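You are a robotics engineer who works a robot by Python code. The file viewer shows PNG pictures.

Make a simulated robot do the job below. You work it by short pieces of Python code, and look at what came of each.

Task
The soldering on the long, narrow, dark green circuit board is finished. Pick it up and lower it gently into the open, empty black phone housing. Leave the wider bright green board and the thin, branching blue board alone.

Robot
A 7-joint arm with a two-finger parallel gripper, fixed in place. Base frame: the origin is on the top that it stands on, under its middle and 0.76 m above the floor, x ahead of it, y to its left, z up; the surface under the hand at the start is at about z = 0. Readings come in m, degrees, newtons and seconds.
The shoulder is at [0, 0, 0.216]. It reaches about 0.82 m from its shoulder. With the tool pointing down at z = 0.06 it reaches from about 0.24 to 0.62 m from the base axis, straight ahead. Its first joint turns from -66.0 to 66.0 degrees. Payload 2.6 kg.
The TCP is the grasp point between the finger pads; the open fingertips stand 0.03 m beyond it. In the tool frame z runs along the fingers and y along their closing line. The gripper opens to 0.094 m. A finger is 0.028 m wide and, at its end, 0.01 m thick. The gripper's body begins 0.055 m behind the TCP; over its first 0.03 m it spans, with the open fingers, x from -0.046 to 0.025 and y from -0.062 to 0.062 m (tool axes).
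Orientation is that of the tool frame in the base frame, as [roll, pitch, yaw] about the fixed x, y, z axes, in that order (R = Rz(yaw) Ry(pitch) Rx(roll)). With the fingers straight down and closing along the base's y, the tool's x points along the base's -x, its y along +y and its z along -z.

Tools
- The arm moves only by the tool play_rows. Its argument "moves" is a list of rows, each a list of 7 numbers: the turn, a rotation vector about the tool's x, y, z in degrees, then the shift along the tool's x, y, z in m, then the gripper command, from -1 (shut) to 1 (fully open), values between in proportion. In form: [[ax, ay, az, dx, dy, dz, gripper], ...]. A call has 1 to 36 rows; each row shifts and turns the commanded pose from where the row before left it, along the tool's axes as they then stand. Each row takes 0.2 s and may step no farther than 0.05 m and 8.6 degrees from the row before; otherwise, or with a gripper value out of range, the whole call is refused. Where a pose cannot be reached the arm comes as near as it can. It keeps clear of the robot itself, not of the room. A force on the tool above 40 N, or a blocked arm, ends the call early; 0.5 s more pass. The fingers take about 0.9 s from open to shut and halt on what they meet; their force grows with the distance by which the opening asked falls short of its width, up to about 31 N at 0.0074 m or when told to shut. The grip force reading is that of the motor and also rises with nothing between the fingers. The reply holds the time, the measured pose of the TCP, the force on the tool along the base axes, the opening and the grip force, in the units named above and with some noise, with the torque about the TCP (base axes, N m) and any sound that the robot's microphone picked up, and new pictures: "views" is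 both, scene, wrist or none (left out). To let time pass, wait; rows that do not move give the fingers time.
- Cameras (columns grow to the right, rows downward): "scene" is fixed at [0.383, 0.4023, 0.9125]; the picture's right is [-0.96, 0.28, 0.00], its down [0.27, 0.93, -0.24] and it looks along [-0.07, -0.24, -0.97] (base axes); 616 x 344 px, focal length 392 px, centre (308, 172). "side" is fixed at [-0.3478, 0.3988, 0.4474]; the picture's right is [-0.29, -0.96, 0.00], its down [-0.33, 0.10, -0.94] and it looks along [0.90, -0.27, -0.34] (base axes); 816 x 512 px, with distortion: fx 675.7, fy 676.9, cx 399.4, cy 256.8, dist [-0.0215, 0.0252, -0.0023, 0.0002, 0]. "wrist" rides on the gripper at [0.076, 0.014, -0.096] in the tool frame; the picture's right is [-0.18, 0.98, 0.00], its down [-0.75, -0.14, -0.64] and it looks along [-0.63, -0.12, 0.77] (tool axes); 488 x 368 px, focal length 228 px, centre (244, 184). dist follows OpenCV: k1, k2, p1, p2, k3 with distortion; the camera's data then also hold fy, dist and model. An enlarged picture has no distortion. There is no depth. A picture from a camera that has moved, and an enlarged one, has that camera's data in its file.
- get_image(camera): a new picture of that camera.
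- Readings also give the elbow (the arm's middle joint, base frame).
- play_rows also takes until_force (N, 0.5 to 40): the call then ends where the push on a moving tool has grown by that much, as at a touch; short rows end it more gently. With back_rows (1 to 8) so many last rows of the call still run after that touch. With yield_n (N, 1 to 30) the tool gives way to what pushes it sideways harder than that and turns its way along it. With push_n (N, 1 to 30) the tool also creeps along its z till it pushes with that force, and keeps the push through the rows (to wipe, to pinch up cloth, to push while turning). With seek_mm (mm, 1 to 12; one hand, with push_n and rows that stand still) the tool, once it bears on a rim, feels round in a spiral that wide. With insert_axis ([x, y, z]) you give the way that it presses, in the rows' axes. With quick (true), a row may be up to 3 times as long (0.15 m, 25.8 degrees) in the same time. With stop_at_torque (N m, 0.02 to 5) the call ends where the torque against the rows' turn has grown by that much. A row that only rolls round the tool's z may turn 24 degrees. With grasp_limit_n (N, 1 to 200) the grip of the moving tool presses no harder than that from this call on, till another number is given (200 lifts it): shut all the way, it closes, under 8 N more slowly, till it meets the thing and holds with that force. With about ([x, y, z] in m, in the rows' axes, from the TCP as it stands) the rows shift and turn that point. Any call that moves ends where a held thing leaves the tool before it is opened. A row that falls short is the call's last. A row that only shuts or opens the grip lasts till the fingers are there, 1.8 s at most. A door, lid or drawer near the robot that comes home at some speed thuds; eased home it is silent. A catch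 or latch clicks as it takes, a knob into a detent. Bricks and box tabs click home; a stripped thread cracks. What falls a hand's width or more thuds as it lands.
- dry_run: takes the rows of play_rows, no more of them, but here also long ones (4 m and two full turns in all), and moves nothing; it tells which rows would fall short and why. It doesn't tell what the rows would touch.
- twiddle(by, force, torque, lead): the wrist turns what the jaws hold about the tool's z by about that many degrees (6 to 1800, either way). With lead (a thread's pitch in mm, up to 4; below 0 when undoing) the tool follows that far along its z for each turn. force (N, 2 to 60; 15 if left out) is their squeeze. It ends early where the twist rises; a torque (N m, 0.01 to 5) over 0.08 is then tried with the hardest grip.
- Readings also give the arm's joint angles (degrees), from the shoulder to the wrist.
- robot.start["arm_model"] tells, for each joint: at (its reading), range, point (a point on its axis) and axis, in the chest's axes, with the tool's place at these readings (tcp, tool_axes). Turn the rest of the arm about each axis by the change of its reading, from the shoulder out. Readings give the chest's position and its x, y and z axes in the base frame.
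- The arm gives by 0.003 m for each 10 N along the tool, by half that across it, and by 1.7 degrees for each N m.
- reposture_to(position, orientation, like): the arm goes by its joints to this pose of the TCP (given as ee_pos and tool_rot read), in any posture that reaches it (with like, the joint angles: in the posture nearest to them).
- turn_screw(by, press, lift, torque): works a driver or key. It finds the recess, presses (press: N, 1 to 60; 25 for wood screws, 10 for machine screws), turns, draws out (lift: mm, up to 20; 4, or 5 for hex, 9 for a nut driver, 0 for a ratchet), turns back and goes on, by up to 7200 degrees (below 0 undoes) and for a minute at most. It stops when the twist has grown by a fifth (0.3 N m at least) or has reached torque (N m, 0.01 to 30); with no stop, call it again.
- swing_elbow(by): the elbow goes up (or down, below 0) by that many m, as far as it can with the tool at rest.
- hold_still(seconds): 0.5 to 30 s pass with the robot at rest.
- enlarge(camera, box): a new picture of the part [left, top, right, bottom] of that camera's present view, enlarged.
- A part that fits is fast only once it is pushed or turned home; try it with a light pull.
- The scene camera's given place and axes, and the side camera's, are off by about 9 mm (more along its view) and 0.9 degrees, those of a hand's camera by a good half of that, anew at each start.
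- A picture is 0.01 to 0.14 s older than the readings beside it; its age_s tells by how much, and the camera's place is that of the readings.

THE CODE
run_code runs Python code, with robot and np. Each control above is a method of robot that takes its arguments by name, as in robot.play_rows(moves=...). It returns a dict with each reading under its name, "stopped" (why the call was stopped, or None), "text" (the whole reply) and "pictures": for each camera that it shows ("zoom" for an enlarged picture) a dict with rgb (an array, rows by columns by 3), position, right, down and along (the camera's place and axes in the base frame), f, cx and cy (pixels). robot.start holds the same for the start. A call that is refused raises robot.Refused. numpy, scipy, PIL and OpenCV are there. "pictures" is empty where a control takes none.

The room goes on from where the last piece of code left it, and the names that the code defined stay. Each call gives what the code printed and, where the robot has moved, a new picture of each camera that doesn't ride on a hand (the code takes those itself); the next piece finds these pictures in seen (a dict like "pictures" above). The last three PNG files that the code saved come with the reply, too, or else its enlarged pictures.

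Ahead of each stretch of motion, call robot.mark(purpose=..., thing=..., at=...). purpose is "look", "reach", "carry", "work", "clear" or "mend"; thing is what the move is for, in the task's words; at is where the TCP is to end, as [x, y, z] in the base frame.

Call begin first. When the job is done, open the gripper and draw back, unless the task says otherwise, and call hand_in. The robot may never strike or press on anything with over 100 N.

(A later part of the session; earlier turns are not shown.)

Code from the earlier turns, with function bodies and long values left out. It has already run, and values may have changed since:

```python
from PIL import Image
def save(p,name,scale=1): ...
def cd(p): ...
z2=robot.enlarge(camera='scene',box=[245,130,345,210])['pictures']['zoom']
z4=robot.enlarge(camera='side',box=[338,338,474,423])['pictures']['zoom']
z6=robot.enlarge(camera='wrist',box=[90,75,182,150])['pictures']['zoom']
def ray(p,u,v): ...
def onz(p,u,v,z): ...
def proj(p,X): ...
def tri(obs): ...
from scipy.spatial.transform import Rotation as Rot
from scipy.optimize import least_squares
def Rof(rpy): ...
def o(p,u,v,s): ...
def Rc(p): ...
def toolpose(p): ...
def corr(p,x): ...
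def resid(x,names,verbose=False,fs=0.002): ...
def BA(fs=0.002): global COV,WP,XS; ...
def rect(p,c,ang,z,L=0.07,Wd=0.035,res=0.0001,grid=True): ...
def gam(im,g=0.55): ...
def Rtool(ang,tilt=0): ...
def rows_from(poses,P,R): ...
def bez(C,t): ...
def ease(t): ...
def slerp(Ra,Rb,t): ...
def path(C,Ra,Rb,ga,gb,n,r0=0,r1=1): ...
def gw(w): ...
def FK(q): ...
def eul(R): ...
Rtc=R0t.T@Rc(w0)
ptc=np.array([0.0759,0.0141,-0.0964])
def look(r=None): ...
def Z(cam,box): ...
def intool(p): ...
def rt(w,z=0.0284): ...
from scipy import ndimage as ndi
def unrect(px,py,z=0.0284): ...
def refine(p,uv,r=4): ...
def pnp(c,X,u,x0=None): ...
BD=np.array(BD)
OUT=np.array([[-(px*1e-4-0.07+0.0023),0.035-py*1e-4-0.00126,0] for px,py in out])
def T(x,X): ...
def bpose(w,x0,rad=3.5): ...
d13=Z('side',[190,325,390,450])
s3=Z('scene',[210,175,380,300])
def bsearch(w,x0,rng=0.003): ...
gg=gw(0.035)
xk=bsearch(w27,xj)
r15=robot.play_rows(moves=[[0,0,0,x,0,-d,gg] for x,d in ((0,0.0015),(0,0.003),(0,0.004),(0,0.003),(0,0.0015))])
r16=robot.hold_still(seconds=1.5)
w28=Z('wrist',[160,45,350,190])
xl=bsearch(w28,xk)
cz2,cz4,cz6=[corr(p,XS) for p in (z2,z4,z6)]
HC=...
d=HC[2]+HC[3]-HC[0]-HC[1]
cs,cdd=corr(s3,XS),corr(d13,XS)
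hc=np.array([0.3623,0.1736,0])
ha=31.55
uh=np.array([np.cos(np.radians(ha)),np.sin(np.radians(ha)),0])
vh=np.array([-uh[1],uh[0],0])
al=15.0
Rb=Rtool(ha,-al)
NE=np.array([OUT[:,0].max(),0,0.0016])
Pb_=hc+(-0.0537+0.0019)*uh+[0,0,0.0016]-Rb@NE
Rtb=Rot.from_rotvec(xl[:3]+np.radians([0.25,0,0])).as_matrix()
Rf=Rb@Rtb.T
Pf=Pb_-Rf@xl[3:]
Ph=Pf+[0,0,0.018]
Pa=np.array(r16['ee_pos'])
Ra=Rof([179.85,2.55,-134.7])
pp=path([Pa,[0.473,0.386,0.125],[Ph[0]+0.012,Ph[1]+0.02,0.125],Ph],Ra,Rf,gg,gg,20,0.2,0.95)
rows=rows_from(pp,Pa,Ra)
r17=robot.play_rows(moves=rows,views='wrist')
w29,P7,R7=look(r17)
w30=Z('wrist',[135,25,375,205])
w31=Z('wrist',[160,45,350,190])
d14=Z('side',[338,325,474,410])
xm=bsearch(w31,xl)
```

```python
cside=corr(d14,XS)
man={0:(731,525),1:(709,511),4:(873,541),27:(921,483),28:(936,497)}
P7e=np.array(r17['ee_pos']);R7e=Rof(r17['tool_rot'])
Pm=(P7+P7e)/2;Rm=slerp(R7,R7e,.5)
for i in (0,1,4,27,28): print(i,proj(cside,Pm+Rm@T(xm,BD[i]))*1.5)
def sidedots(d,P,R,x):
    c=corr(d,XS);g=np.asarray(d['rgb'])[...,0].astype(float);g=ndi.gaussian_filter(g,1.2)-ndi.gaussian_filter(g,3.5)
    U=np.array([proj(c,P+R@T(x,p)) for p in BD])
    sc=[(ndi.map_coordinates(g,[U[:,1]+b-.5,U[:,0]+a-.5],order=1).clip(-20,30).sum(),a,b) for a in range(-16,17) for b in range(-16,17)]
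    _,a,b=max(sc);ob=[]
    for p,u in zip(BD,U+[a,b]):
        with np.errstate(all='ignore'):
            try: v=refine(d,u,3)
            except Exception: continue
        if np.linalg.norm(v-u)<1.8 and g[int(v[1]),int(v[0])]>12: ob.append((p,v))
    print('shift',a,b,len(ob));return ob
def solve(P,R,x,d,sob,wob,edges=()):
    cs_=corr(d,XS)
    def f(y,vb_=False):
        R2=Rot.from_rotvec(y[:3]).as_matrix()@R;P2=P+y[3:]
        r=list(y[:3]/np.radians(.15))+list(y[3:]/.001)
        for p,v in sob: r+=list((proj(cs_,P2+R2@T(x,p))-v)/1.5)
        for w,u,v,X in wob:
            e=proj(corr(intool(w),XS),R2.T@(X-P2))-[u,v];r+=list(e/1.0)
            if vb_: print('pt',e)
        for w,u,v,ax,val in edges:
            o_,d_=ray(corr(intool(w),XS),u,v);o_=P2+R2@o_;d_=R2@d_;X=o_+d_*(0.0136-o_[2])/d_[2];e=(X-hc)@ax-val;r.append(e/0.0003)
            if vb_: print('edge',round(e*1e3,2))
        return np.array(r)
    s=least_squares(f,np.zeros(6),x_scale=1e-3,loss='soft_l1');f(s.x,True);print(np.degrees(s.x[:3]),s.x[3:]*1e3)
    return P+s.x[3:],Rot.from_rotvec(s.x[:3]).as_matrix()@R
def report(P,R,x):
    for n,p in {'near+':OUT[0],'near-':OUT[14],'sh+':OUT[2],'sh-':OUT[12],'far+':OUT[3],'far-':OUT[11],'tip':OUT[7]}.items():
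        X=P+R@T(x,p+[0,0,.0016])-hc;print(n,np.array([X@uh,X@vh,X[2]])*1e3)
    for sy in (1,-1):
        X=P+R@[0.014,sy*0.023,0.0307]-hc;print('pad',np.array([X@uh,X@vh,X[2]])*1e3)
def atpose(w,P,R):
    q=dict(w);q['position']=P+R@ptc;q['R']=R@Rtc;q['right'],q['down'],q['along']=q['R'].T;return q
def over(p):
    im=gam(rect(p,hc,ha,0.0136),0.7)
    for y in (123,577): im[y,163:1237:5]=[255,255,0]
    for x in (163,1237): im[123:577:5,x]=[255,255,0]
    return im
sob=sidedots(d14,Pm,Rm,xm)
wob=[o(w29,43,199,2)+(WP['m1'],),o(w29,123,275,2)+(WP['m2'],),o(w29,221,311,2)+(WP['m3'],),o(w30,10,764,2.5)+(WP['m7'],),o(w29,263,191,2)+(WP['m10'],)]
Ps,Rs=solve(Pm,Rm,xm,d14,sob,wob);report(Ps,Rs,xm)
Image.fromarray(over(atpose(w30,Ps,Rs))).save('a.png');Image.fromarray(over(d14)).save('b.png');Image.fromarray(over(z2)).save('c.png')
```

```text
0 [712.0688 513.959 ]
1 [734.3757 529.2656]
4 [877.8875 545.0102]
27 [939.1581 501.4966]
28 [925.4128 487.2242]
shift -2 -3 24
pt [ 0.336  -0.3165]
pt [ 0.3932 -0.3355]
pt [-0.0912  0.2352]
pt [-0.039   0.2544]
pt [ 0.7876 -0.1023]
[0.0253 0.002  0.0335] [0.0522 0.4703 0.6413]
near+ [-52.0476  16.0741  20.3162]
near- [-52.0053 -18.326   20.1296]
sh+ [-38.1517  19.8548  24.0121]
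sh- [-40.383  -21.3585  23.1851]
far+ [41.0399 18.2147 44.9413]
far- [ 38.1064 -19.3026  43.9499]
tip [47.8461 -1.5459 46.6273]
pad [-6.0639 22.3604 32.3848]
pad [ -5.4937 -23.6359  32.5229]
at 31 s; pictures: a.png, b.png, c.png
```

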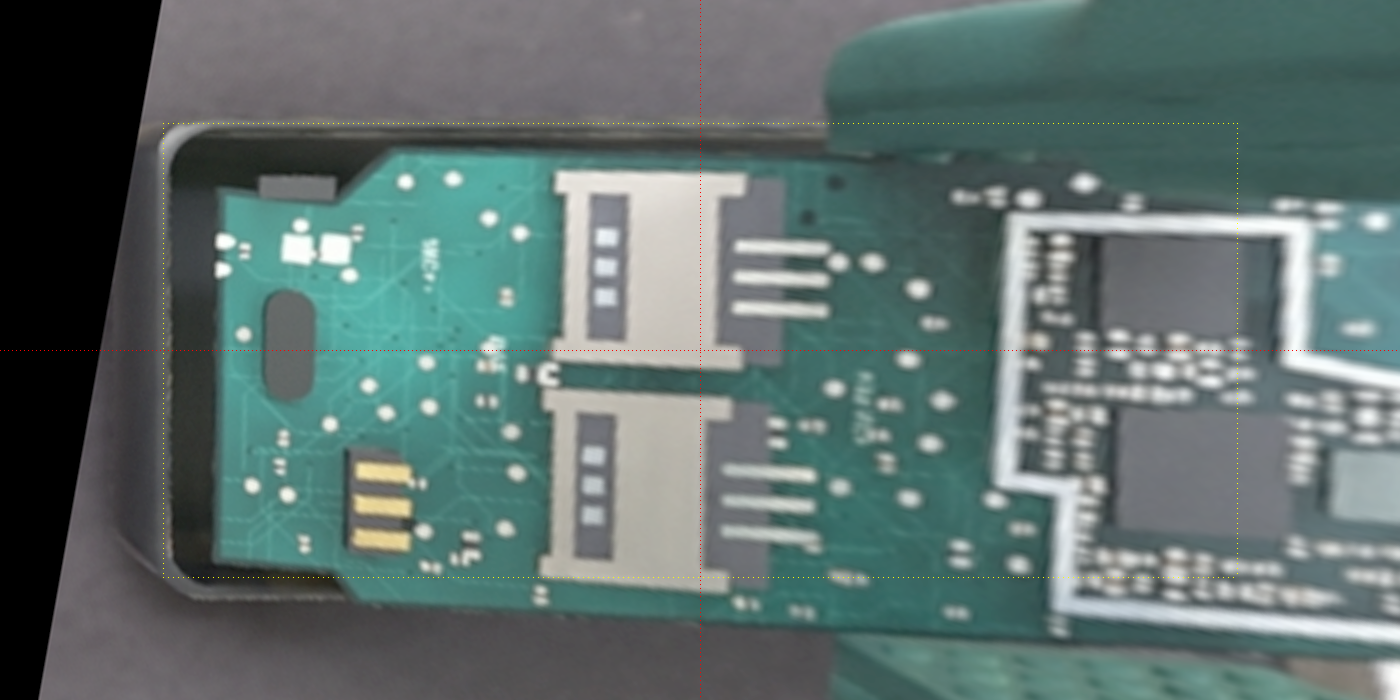

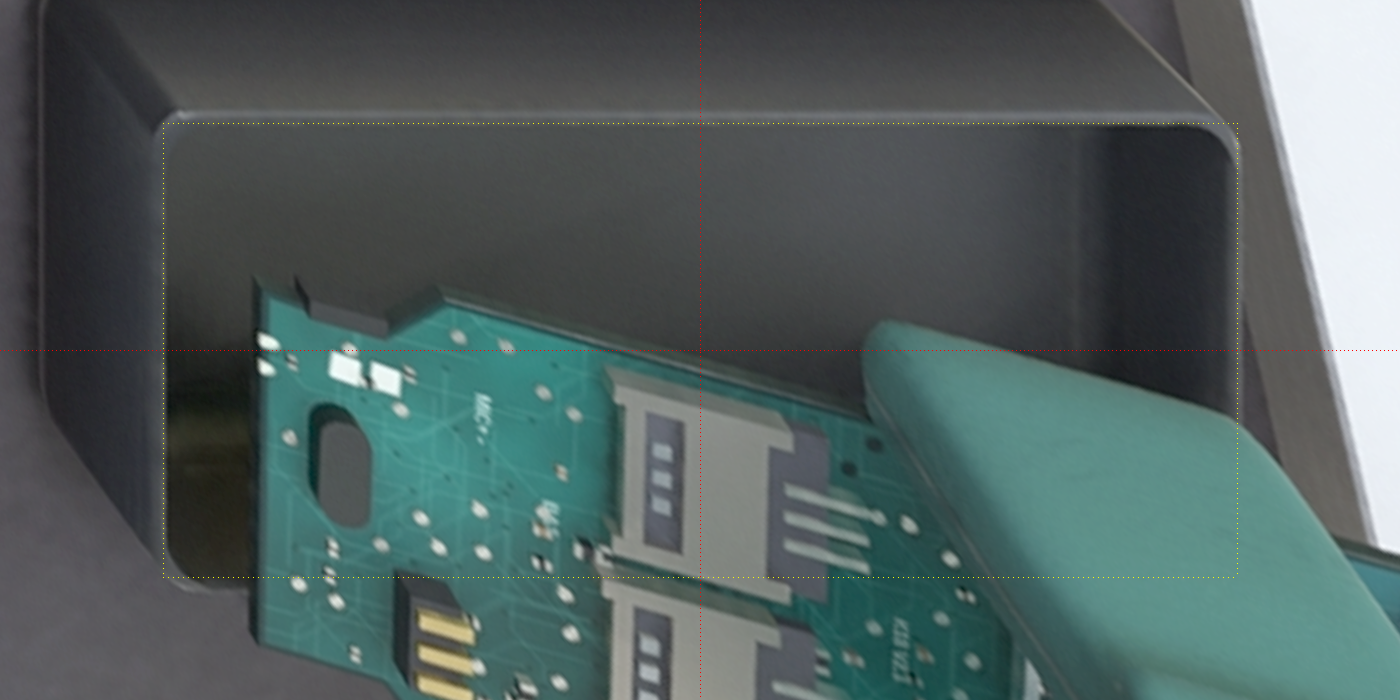

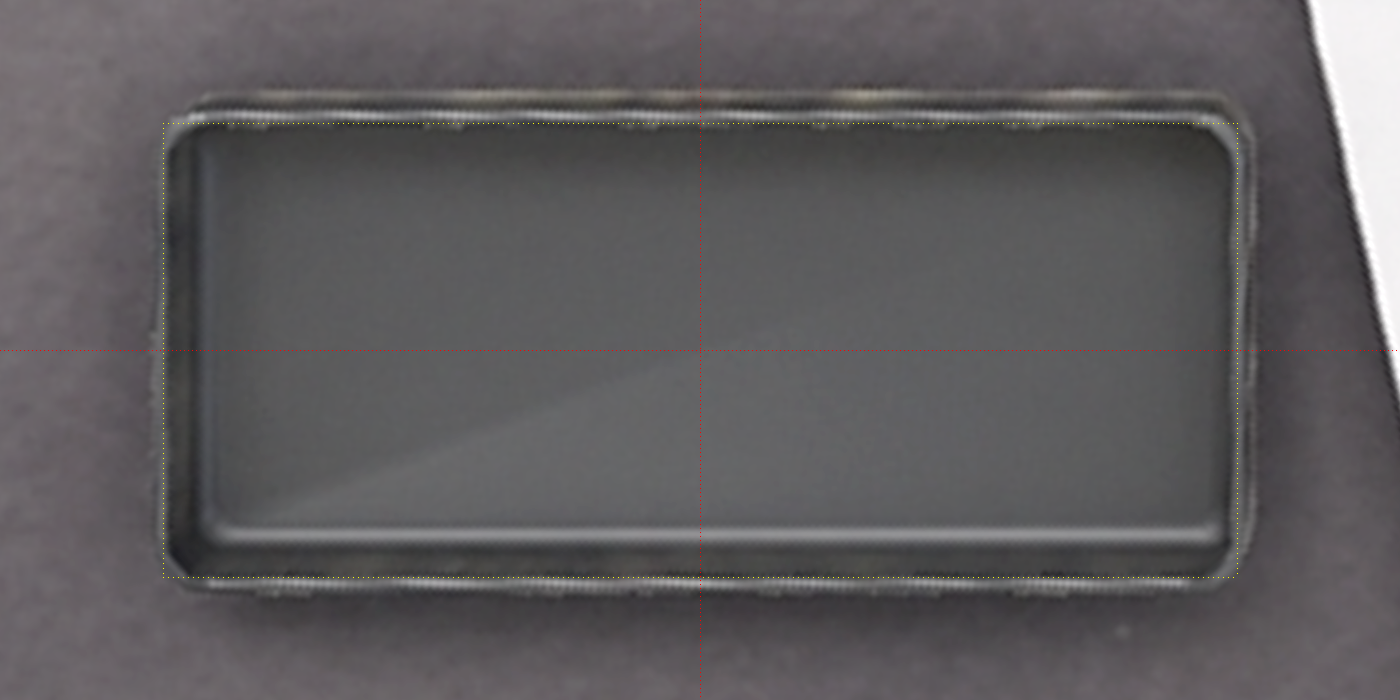

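```python
tg=Ps+0.0011*uh+0.0002*vh+[0,0,-0.0135]
pp=path([Ps,tg+[0,0,0.010],tg],Rs,Rs,gg,gg,6)
r18=robot.play_rows(moves=rows_from(pp,Ps,Rs),views='wrist');print(r18['text'])
w32,P8,R8=look(r18)
w33=Z('wrist',[135,25,375,205]);w34=Z('wrist',[160,45,350,190]);d15=Z('side',[338,325,474,410])
xn=bsearch(w34,xm)
Rm=slerp(R8,Rof(r18['tool_rot']),.5)
sob=sidedots(d15,tg,Rm,xn)
Ps2,Rs2=solve(tg,Rm,xn,d15,sob,[]);report(Ps2,Rs2,xn)
Image.fromarray(over(atpose(w33,Ps2,Rs2))).save('a.png');save(d15,'b.png',1.5);save(w32,'c.png',2)
```

```text
clock: 32.3
ee_pos: [0.3613, 0.173, 0.053]
tool_rot: [-179.8, 17.5, -147.8]
force: [-0.3, -0.5, 0.2]
wrist_torque: [0.0, 0.02, -0.04]
gripper_width: 0.039
grip_force: 16.0
joint angles: [-17.3, 23.8, 8.1, 123.6, -8.4, 18.0, -9.0]
elbow: [0.1435, 0.0485, 0.49]
joints allow a turn about the tool's z of: [240.0, -210.0]
chest position: [0.0001, -0.0007, 0.2159]
chest axes: [[1.0, 0.0, 0.0], [0.0, 1.0, 0.0], [0.0, 0.0, 1.0]]
true [0.3605 0.1734 0.052 ] [-179.9125   17.2611 -147.7741]
rms 1.8754825596139881
rms 0.5539932995582211
rms 0.2948107941317563
11 rot [ 1.0102  5.0461 -0.0145] pos mm [11.5774 -0.0496 26.4687]
shift -10 -9 8
[ 0.0035 -0.0131  0.0062] [1.5445 1.6658 1.5237]
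near+ [-49.9389  16.5468  12.6726]
near- [-49.9056 -17.8479  13.3028]
sh+ [-35.8975  20.3998  15.6795]
sh- [-38.1633 -20.8191  15.9296]
far+ [44.1172 19.1749 33.2342]
far- [ 41.1431 -18.3523  33.2622]
tip [50.9889 -0.5471 35.0971]
pad [-2.7246 23.1966 20.4186]
pad [ -2.2219 -22.8005  20.5319]
at 32 s; pictures: scene, side, a.png, b.png, c.png
```

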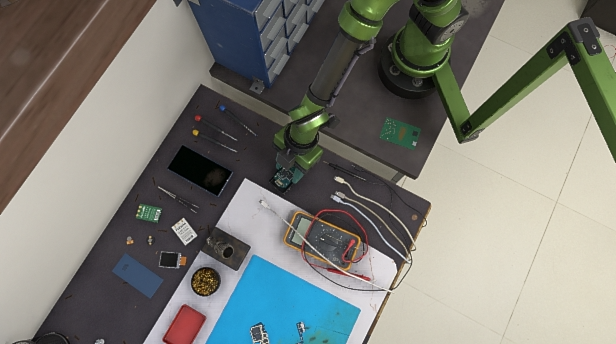

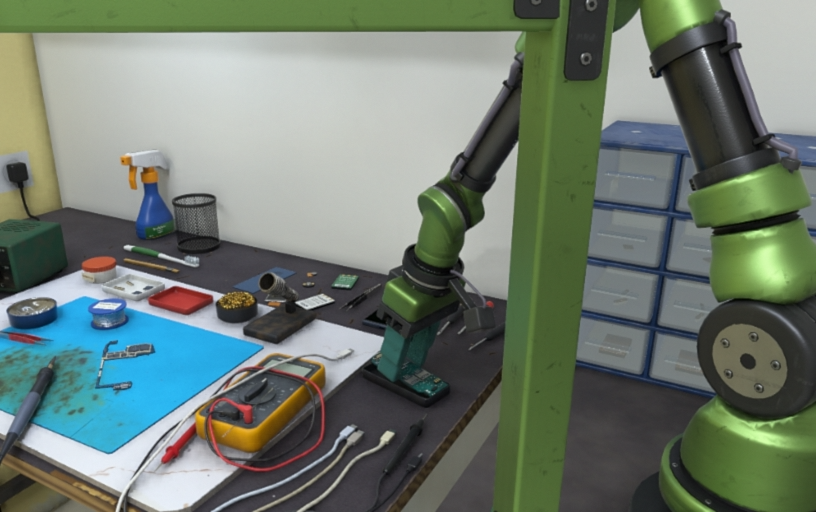

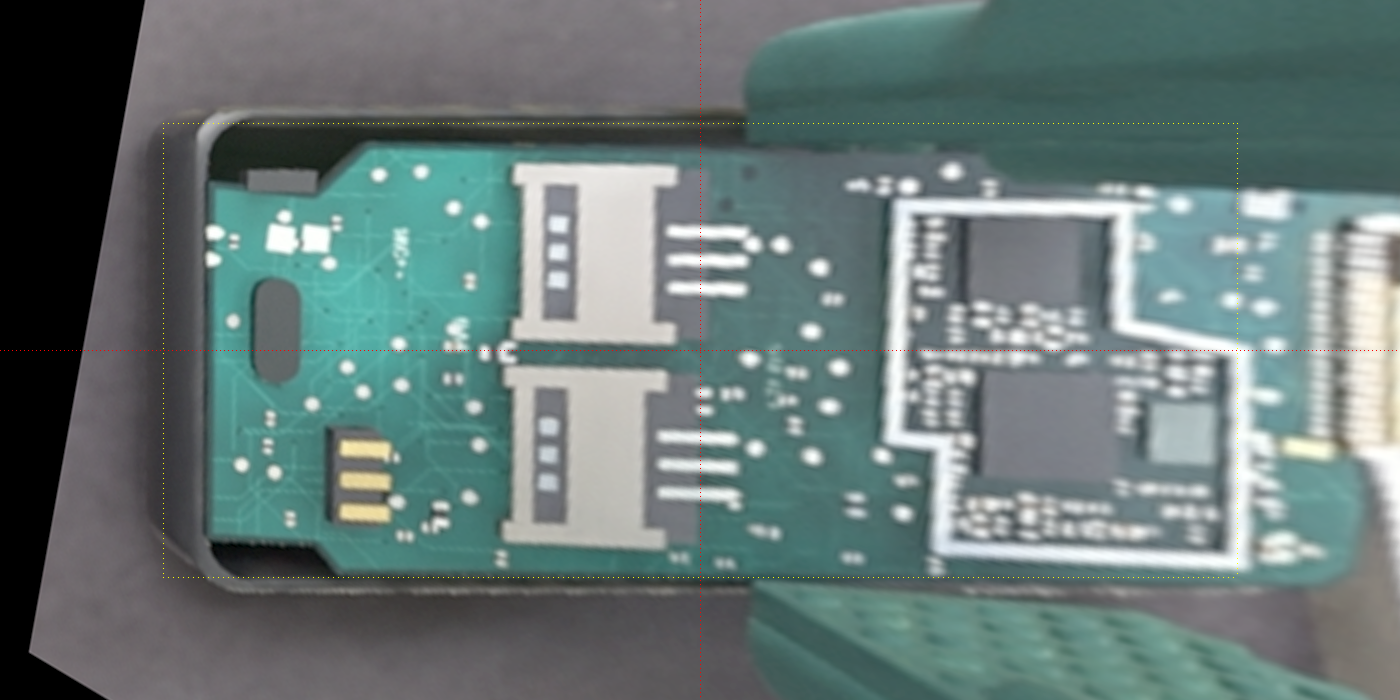

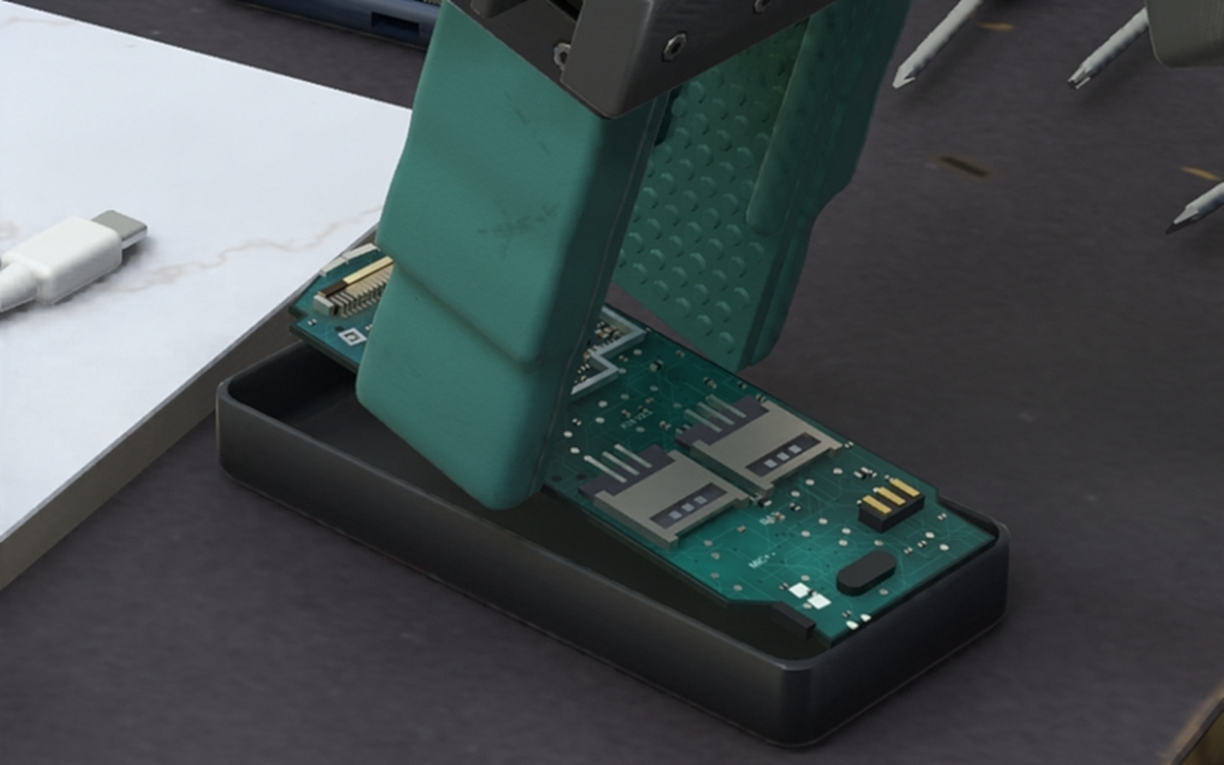

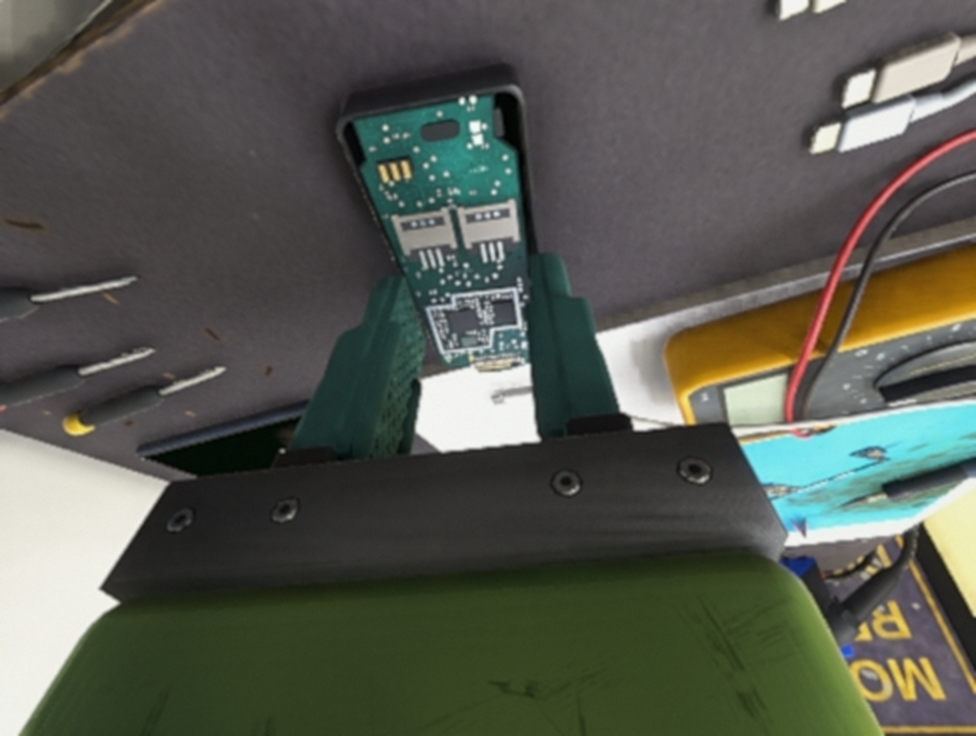

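```python
def bsearch2(w,x0,angs=np.arange(-3,16,0.3)):
    c=corr(intool(w),XS);g=np.asarray(w['rgb'])[...,0].astype(float);g=ndi.gaussian_filter(g,1.5)-ndi.gaussian_filter(g,4);best=(-1e9,None)
    for a in angs:
      X0=T(np.array(x0)+[0,np.radians(a),0,0,0,0],BD)-c['position']
      for dx in np.arange(-.0012,.0013,0.0003):
        for dy in np.arange(-.0006,.0007,0.0003):
            D=X0+[dx,dy,0]
            u=c['cx']+c['f']*(D@c['right'])/(D@c['along'])-.5;v=c['cy']+c['f']*(D@c['down'])/(D@c['along'])-.5
            s=ndi.map_coordinates(g,[v,u],order=1).sum()
            if s>best[0]: best=(s,np.array(x0)+[0,np.radians(a),0,dx,dy,0])
    return bpose(w,best[1])
xn=bsearch2(w34,xm)
sob=sidedots(d15,tg,Rm,xn)
wob=[o(w32,23,224,2)+(WP['m1'],),o(w32,109,300,2)+(WP['m2'],),o(w32,212,334,2)+(WP['m3'],),o(w32,268,371,2)+(WP['m7'],)]
Ps2,Rs2=solve(tg,Rm,xn,d15,sob,wob);report(Ps2,Rs2,xn)
w35=Z('wrist',[162,15,272,98]);d16=Z('side',[390,360,470,410])
Image.fromarray(over(atpose(w35,Ps2,Rs2))).save('a.png');Image.fromarray(gam(w35['rgb'],.7)).resize((1220,920),Image.LANCZOS).save('b.png')
Image.fromarray(gam(d16['rgb'][100:450,250:650],.7)).resize((1200,1050),Image.LANCZOS).save('c.png')
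```

```text
rms 0.08712631184669584
rms 0.08712644638398118
rms 0.08712644638581096
30 rot [-0.1999 10.1142  0.0162] pos mm [12.0076 -0.0179 29.4516]
shift 5 0 25
pt [ 0.2716 -0.1403]
pt [ 0.7353 -0.7177]
pt [0.3047 0.2455]
pt [0.2171 0.2378]
[0.0229 0.013  0.1126] [-0.4605 -0.9985  0.1197]
near+ [-53.5713  15.289   12.9849]
near- [-53.3137 -19.1106  12.907 ]
sh+ [-39.3372  19.1752  14.8122]
sh- [-41.3701 -22.0549  14.4203]
far+ [41.9257 18.1362 25.1697]
far- [ 39.1495 -19.4032  24.6948]
tip [49.0321 -1.5726 26.0122]
pad [-5.8768 21.9847 19.0275]
pad [ -5.2887 -24.0115  19.1165]
at 32 s; pictures: a.png, b.png, c.png
```

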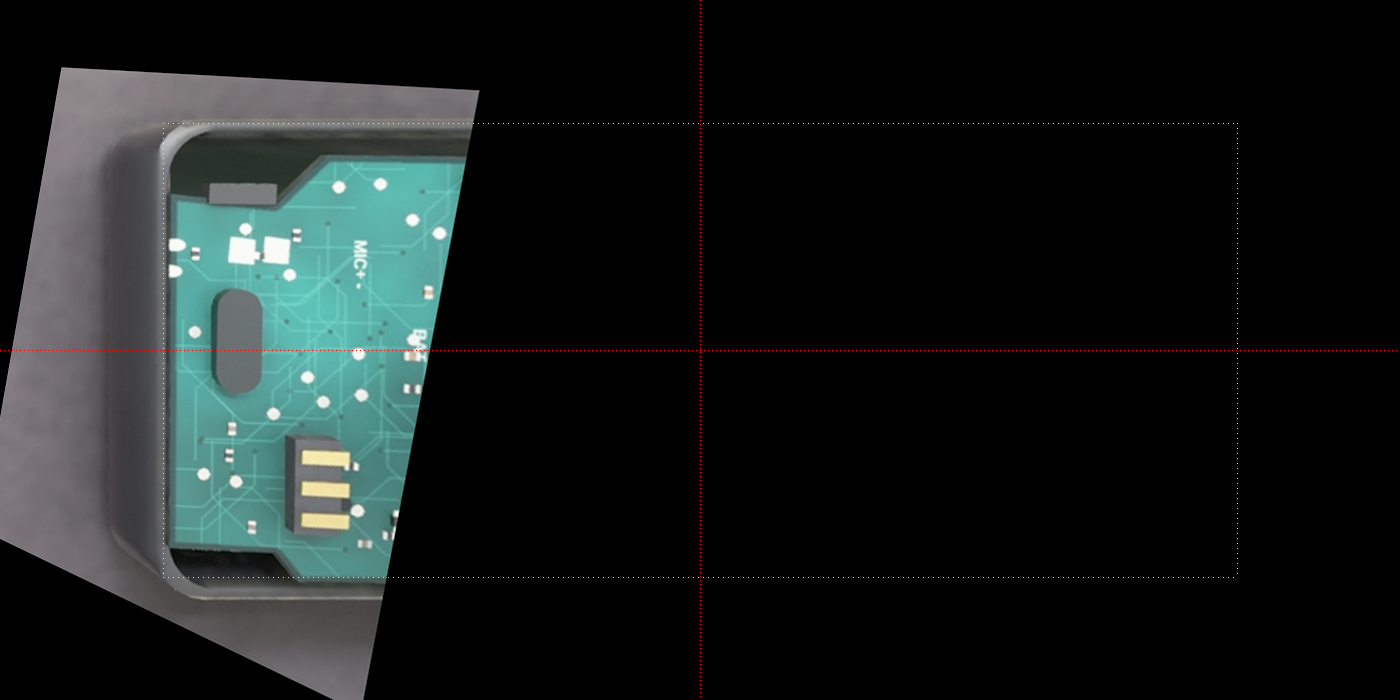

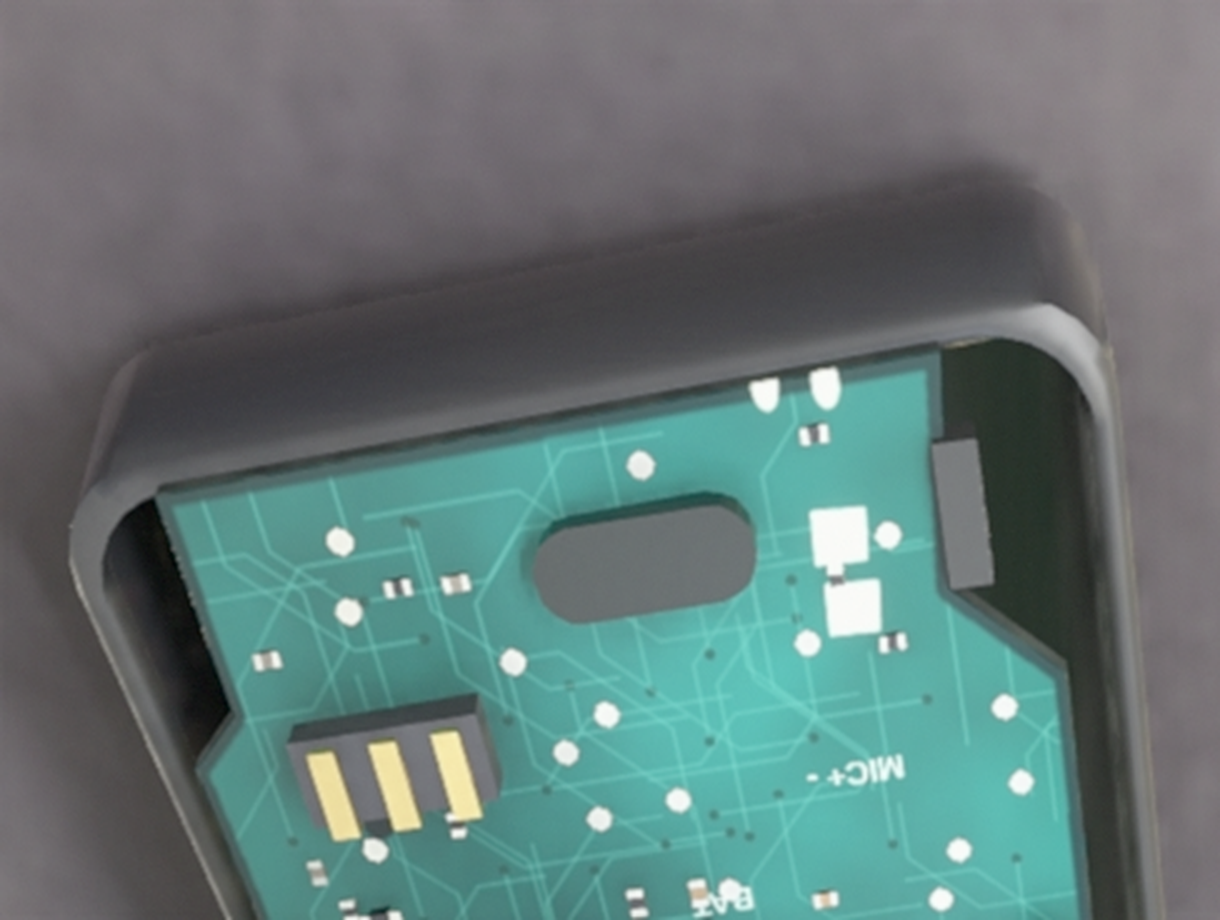

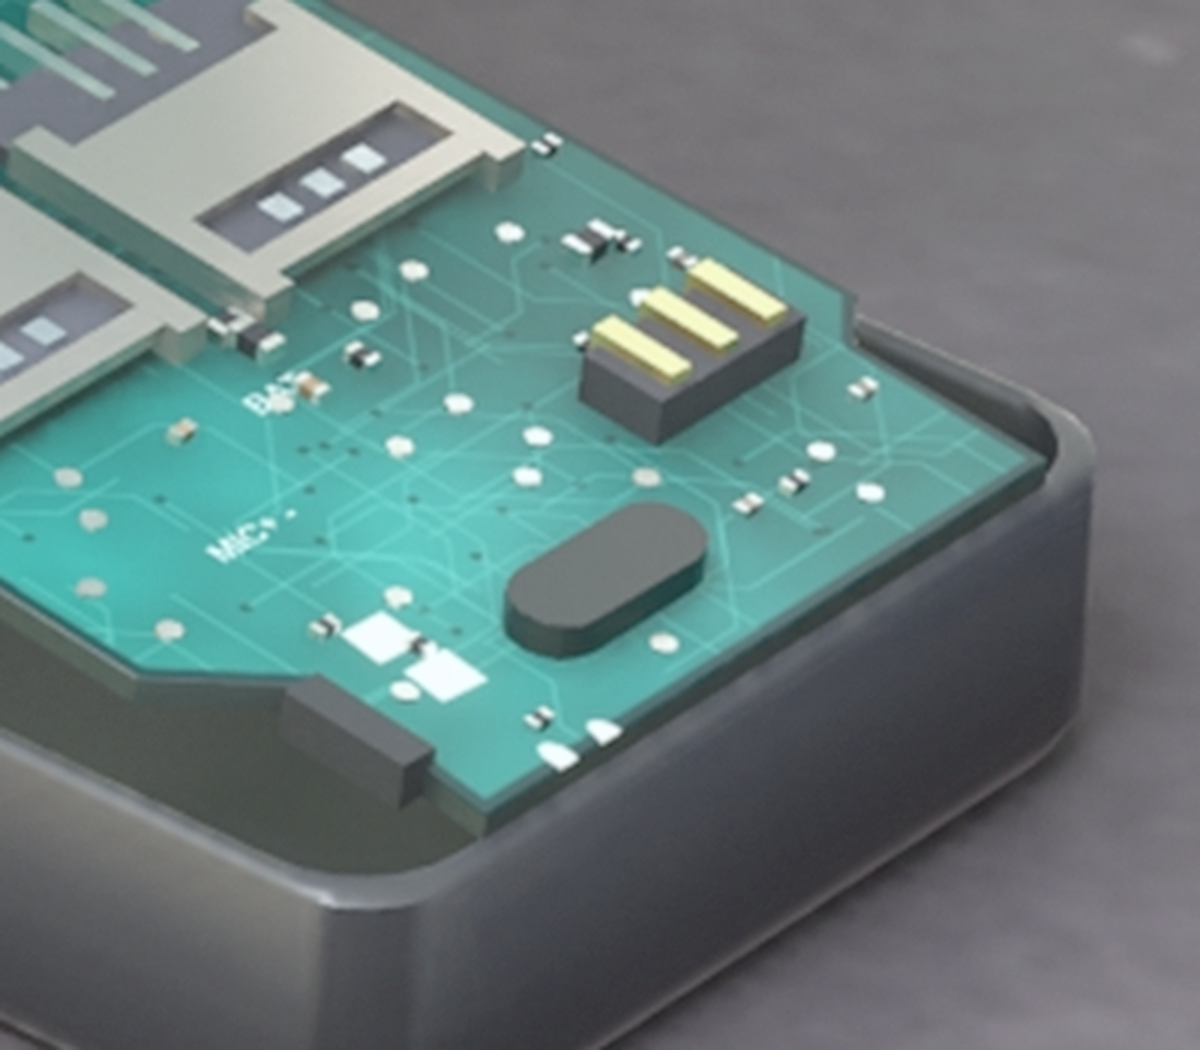

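```python
piv=np.array([0.014,0,0.030]);C0=Ps2+Rs2@piv
pp=[]
for sh,dz,a in ((.35,.0004,0),(.8,.0005,0),(1,.0005,.3),(1,.0003,1.3),(1,0,3),(1,-.0004,4.9),(1,-.0008,6.5),(1,-.001,7.4),(1,-.001,7.7)):
    R=Rs2@Rot.from_rotvec([0,-np.radians(a),0]).as_matrix()
    pp.append((C0+sh*(0.002*uh+0.0005*vh)+[0,0,dz]-R@piv,R,gg))
report(pp[-1][0],pp[-1][1],xn)
rows=rows_from(pp,Ps2,Rs2)
t=robot.dry_run(moves=rows+[[0,0,0,0.002,0,0.004,gg]])['text'];print(t)
if t.startswith('every'):
    robot.mark(purpose='mend',thing='long, narrow, dark green circuit board',at=[float(v) for v in pp[-1][0]])
    r19=robot.play_rows(moves=rows,views='wrist');print(r19['text'])
    w36,P9,R9=look(r19)
    w37=Z('wrist',[135,15,375,195]);w38=Z('wrist',[160,45,350,190]);d17=Z('side',[338,325,474,410])
    xo=bsearch2(w38,xn,np.arange(-4,10,0.3))
    Rm=slerp(R9,Rof(r19['tool_rot']),.5);tg=pp[-1][0]
    sob=sidedots(d17,tg,Rm,xo)
    Ps3,Rs3=solve(tg,Rm,xo,d17,sob,[]);report(Ps3,Rs3,xo)
    Image.fromarray(over(atpose(w37,Ps3,Rs3))).save('a.png');save(d17,'b.png',1.5);save(w36,'c.png',2)
```

```text
near+ [-50.2416  15.7937   5.6722]
near- [-49.9631 -18.6056   5.5711]
sh+ [-36.3822  19.6788   9.3966]
sh- [-38.3287 -21.5507   8.6659]
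far+ [42.7609 18.6337 30.5462]
far- [ 40.0874 -18.9053  29.64  ]
tip [49.6977 -1.0756 32.2998]
pad [-3.7892 22.4859 18.0616]
pad [ -3.2011 -23.5103  18.1506]
every row is in reach
clock: 34.4
ee_pos: [0.3598, 0.1706, 0.0526]
tool_rot: [-180.0, 25.6, -148.1]
force: [0.6, 0.0, 0.3]
wrist_torque: [0.01, 0.0, 0.01]
gripper_width: 0.039
grip_force: 15.9
joint angles: [-14.5, 22.5, 10.2, 129.8, -4.3, 3.0, -6.2]
elbow: [0.1373, 0.0388, 0.4929]
joints allow a turn about the tool's z of: [260.0, -230.0]
chest position: [0.0001, -0.0007, 0.2159]
chest axes: [[1.0, 0.0, 0.0], [0.0, 1.0, 0.0], [0.0, 0.0, 1.0]]
true [0.3597 0.1706 0.0511] [ 179.983    25.5243 -148.0799]
rms 0.10125826582312662
rms 0.10125844741039351
rms 0.10125844741166436
30 rot [-0.241  10.3015  0.0315] pos mm [12.0253 -0.0145 29.4379]
shift 1 0 25
[-0.064   0.003   0.0463] [-0.0533 -0.0786  0.0152]
near+ [-49.9474  16.0848   5.5239]
near- [-49.8617 -18.3152   5.3564]
sh+ [-36.0831  19.8846   9.3176]
sh- [-38.258  -21.3318   8.4972]
far+ [42.9576 18.3532 30.8173]
far- [ 40.0774 -19.1682  29.8254]
tip [49.7757 -1.3981 32.563 ]
pad [-3.4855 22.4868 18.1067]
pad [ -3.1563 -23.512   18.1429]
at 34 s; pictures: scene, side, a.png, b.png, c.png
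```

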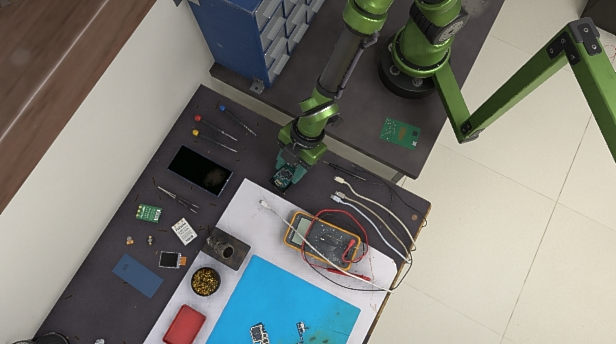

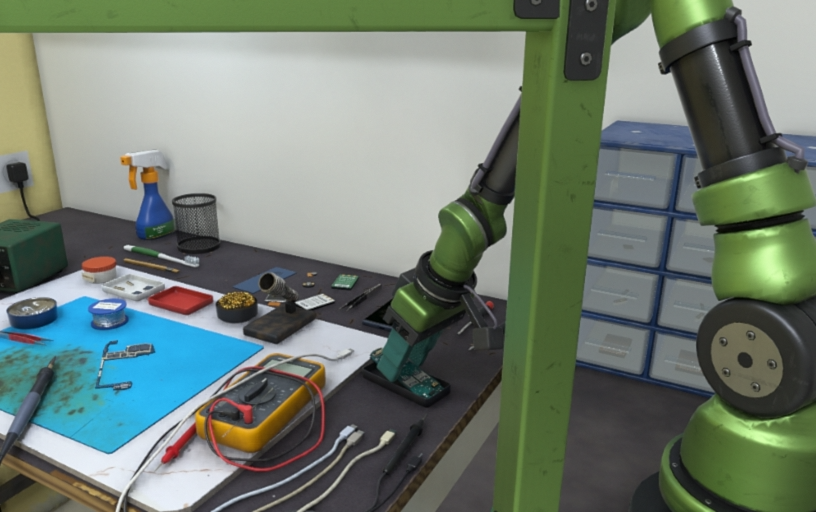

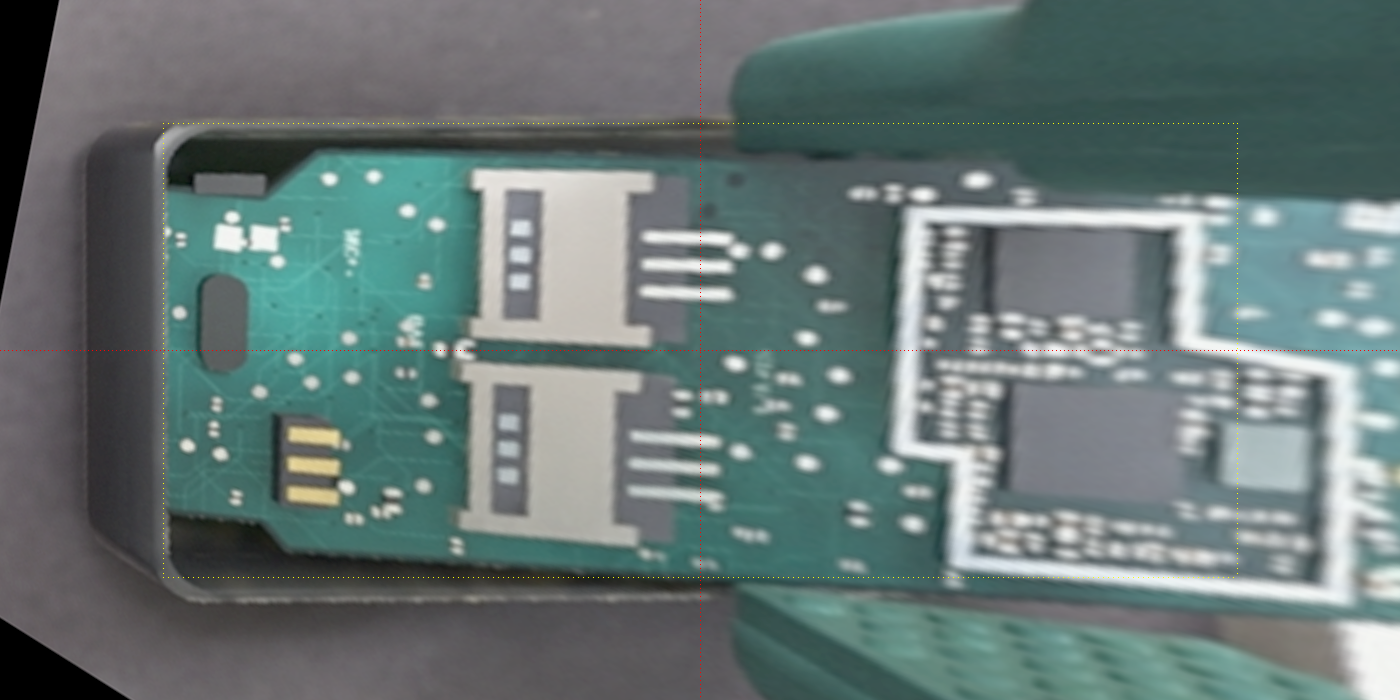

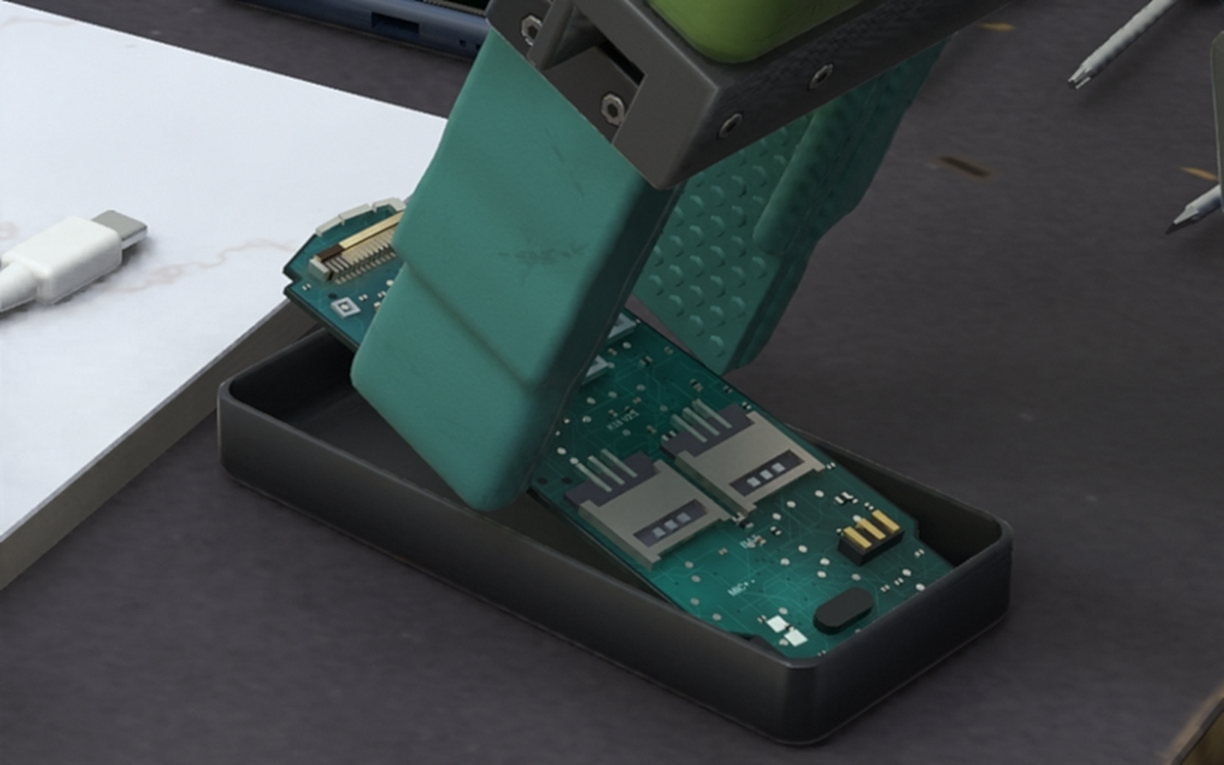

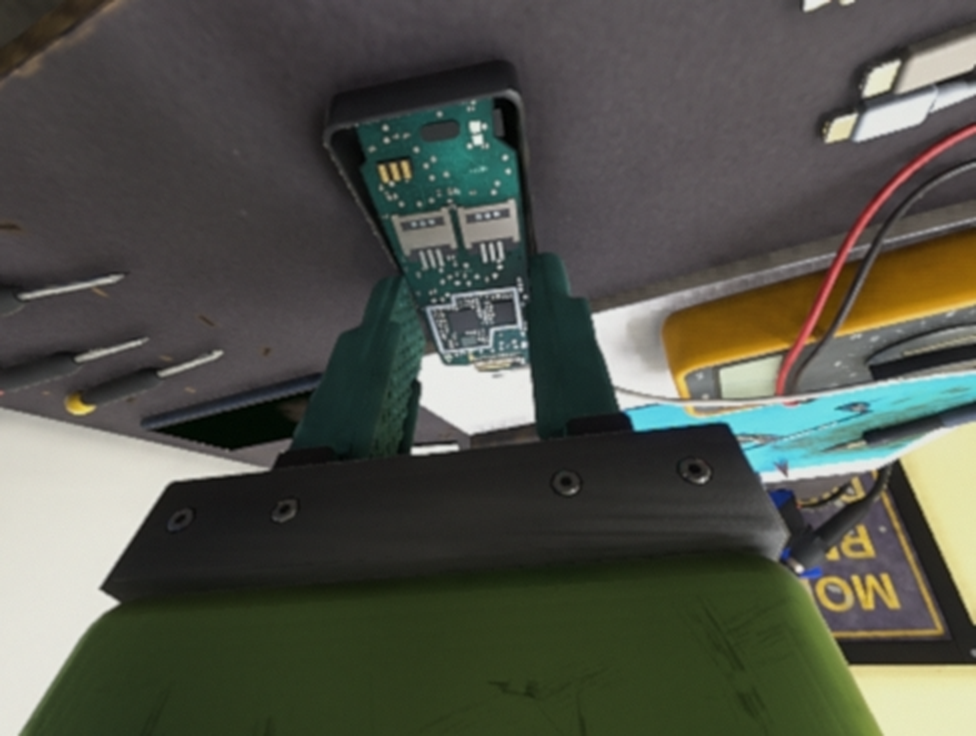

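```python
tg=Ps3-0.0023*uh+[0,0,-0.0043]
pp=path([Ps3,tg+[0,0,0.002],tg],Rs3,Rs3,gg,gg,6)
robot.mark(purpose='carry',thing='long, narrow, dark green circuit board',at=[float(v) for v in tg])
r20=robot.play_rows(moves=rows_from(pp,Ps3,Rs3),views='wrist');print(r20['text'])
w39,P10,R10=look(r20)
w40=Z('wrist',[135,15,375,195]);w41=Z('wrist',[160,45,350,190]);d18=Z('side',[338,325,474,410]);s4=Z('scene',[235,150,338,208])
xp=bsearch2(w41,xo,np.arange(-3,6,0.3))
Rm=slerp(R10,Rof(r20['tool_rot']),.5)
sob=sidedots(d18,tg,Rm,xp)
Ps4,Rs4=solve(tg,Rm,xp,d18,sob,[]);report(Ps4,Rs4,xp)
Image.fromarray(over(atpose(w40,Ps4,Rs4))).save('a.png');save(d18,'b.png',1.5);Image.fromarray(np.vstack([over(s4),over(d18)])).save('c.png')
```

```text
clock: 35.7
ee_pos: [0.3574, 0.1718, 0.0466]
tool_rot: [-179.9, 25.5, -148.0]
force: [0.1, 0.2, 0.2]
wrist_torque: [-0.03, 0.05, 0.0]
gripper_width: 0.0394
grip_force: 16.3
joint angles: [-15.1, 23.0, 9.7, 130.3, -4.0, 1.9, -5.8]
elbow: [0.1419, 0.0436, 0.4896]
joints allow a turn about the tool's z of: [260.0, -240.0]
chest position: [0.0001, -0.0007, 0.2159]
chest axes: [[1.0, 0.0, 0.0], [0.0, 1.0, 0.0], [0.0, 0.0, 1.0]]
true [0.3566 0.1705 0.0452] [-179.9014   25.5195 -148.0637]
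rms 0.09955067819906946
rms 0.0995506763545542
rms 0.09955067635455302
28 rot [-0.2545 13.7807  0.011 ] pos mm [12.113  -0.0145 29.5402]
shift -3 1 20
[-0.0234  0.0028  0.0282] [ 0.07    0.751  -0.1614]
near+ [-52.6565  16.6165   3.8646]
near- [-52.5677 -17.7838   3.7423]
sh+ [-38.5875  20.4261   6.797 ]
sh- [-40.7923 -20.7922   6.1713]
far+ [41.6216 18.9504 23.4203]
far- [ 38.7008 -18.5734  22.6613]
tip [48.5416 -0.7963 24.7742]
pad [-5.3481 23.0529 13.6198]
pad [ -5.024  -22.9458  13.7065]
at 36 s; pictures: scene, side, a.png, b.png, c.png
```

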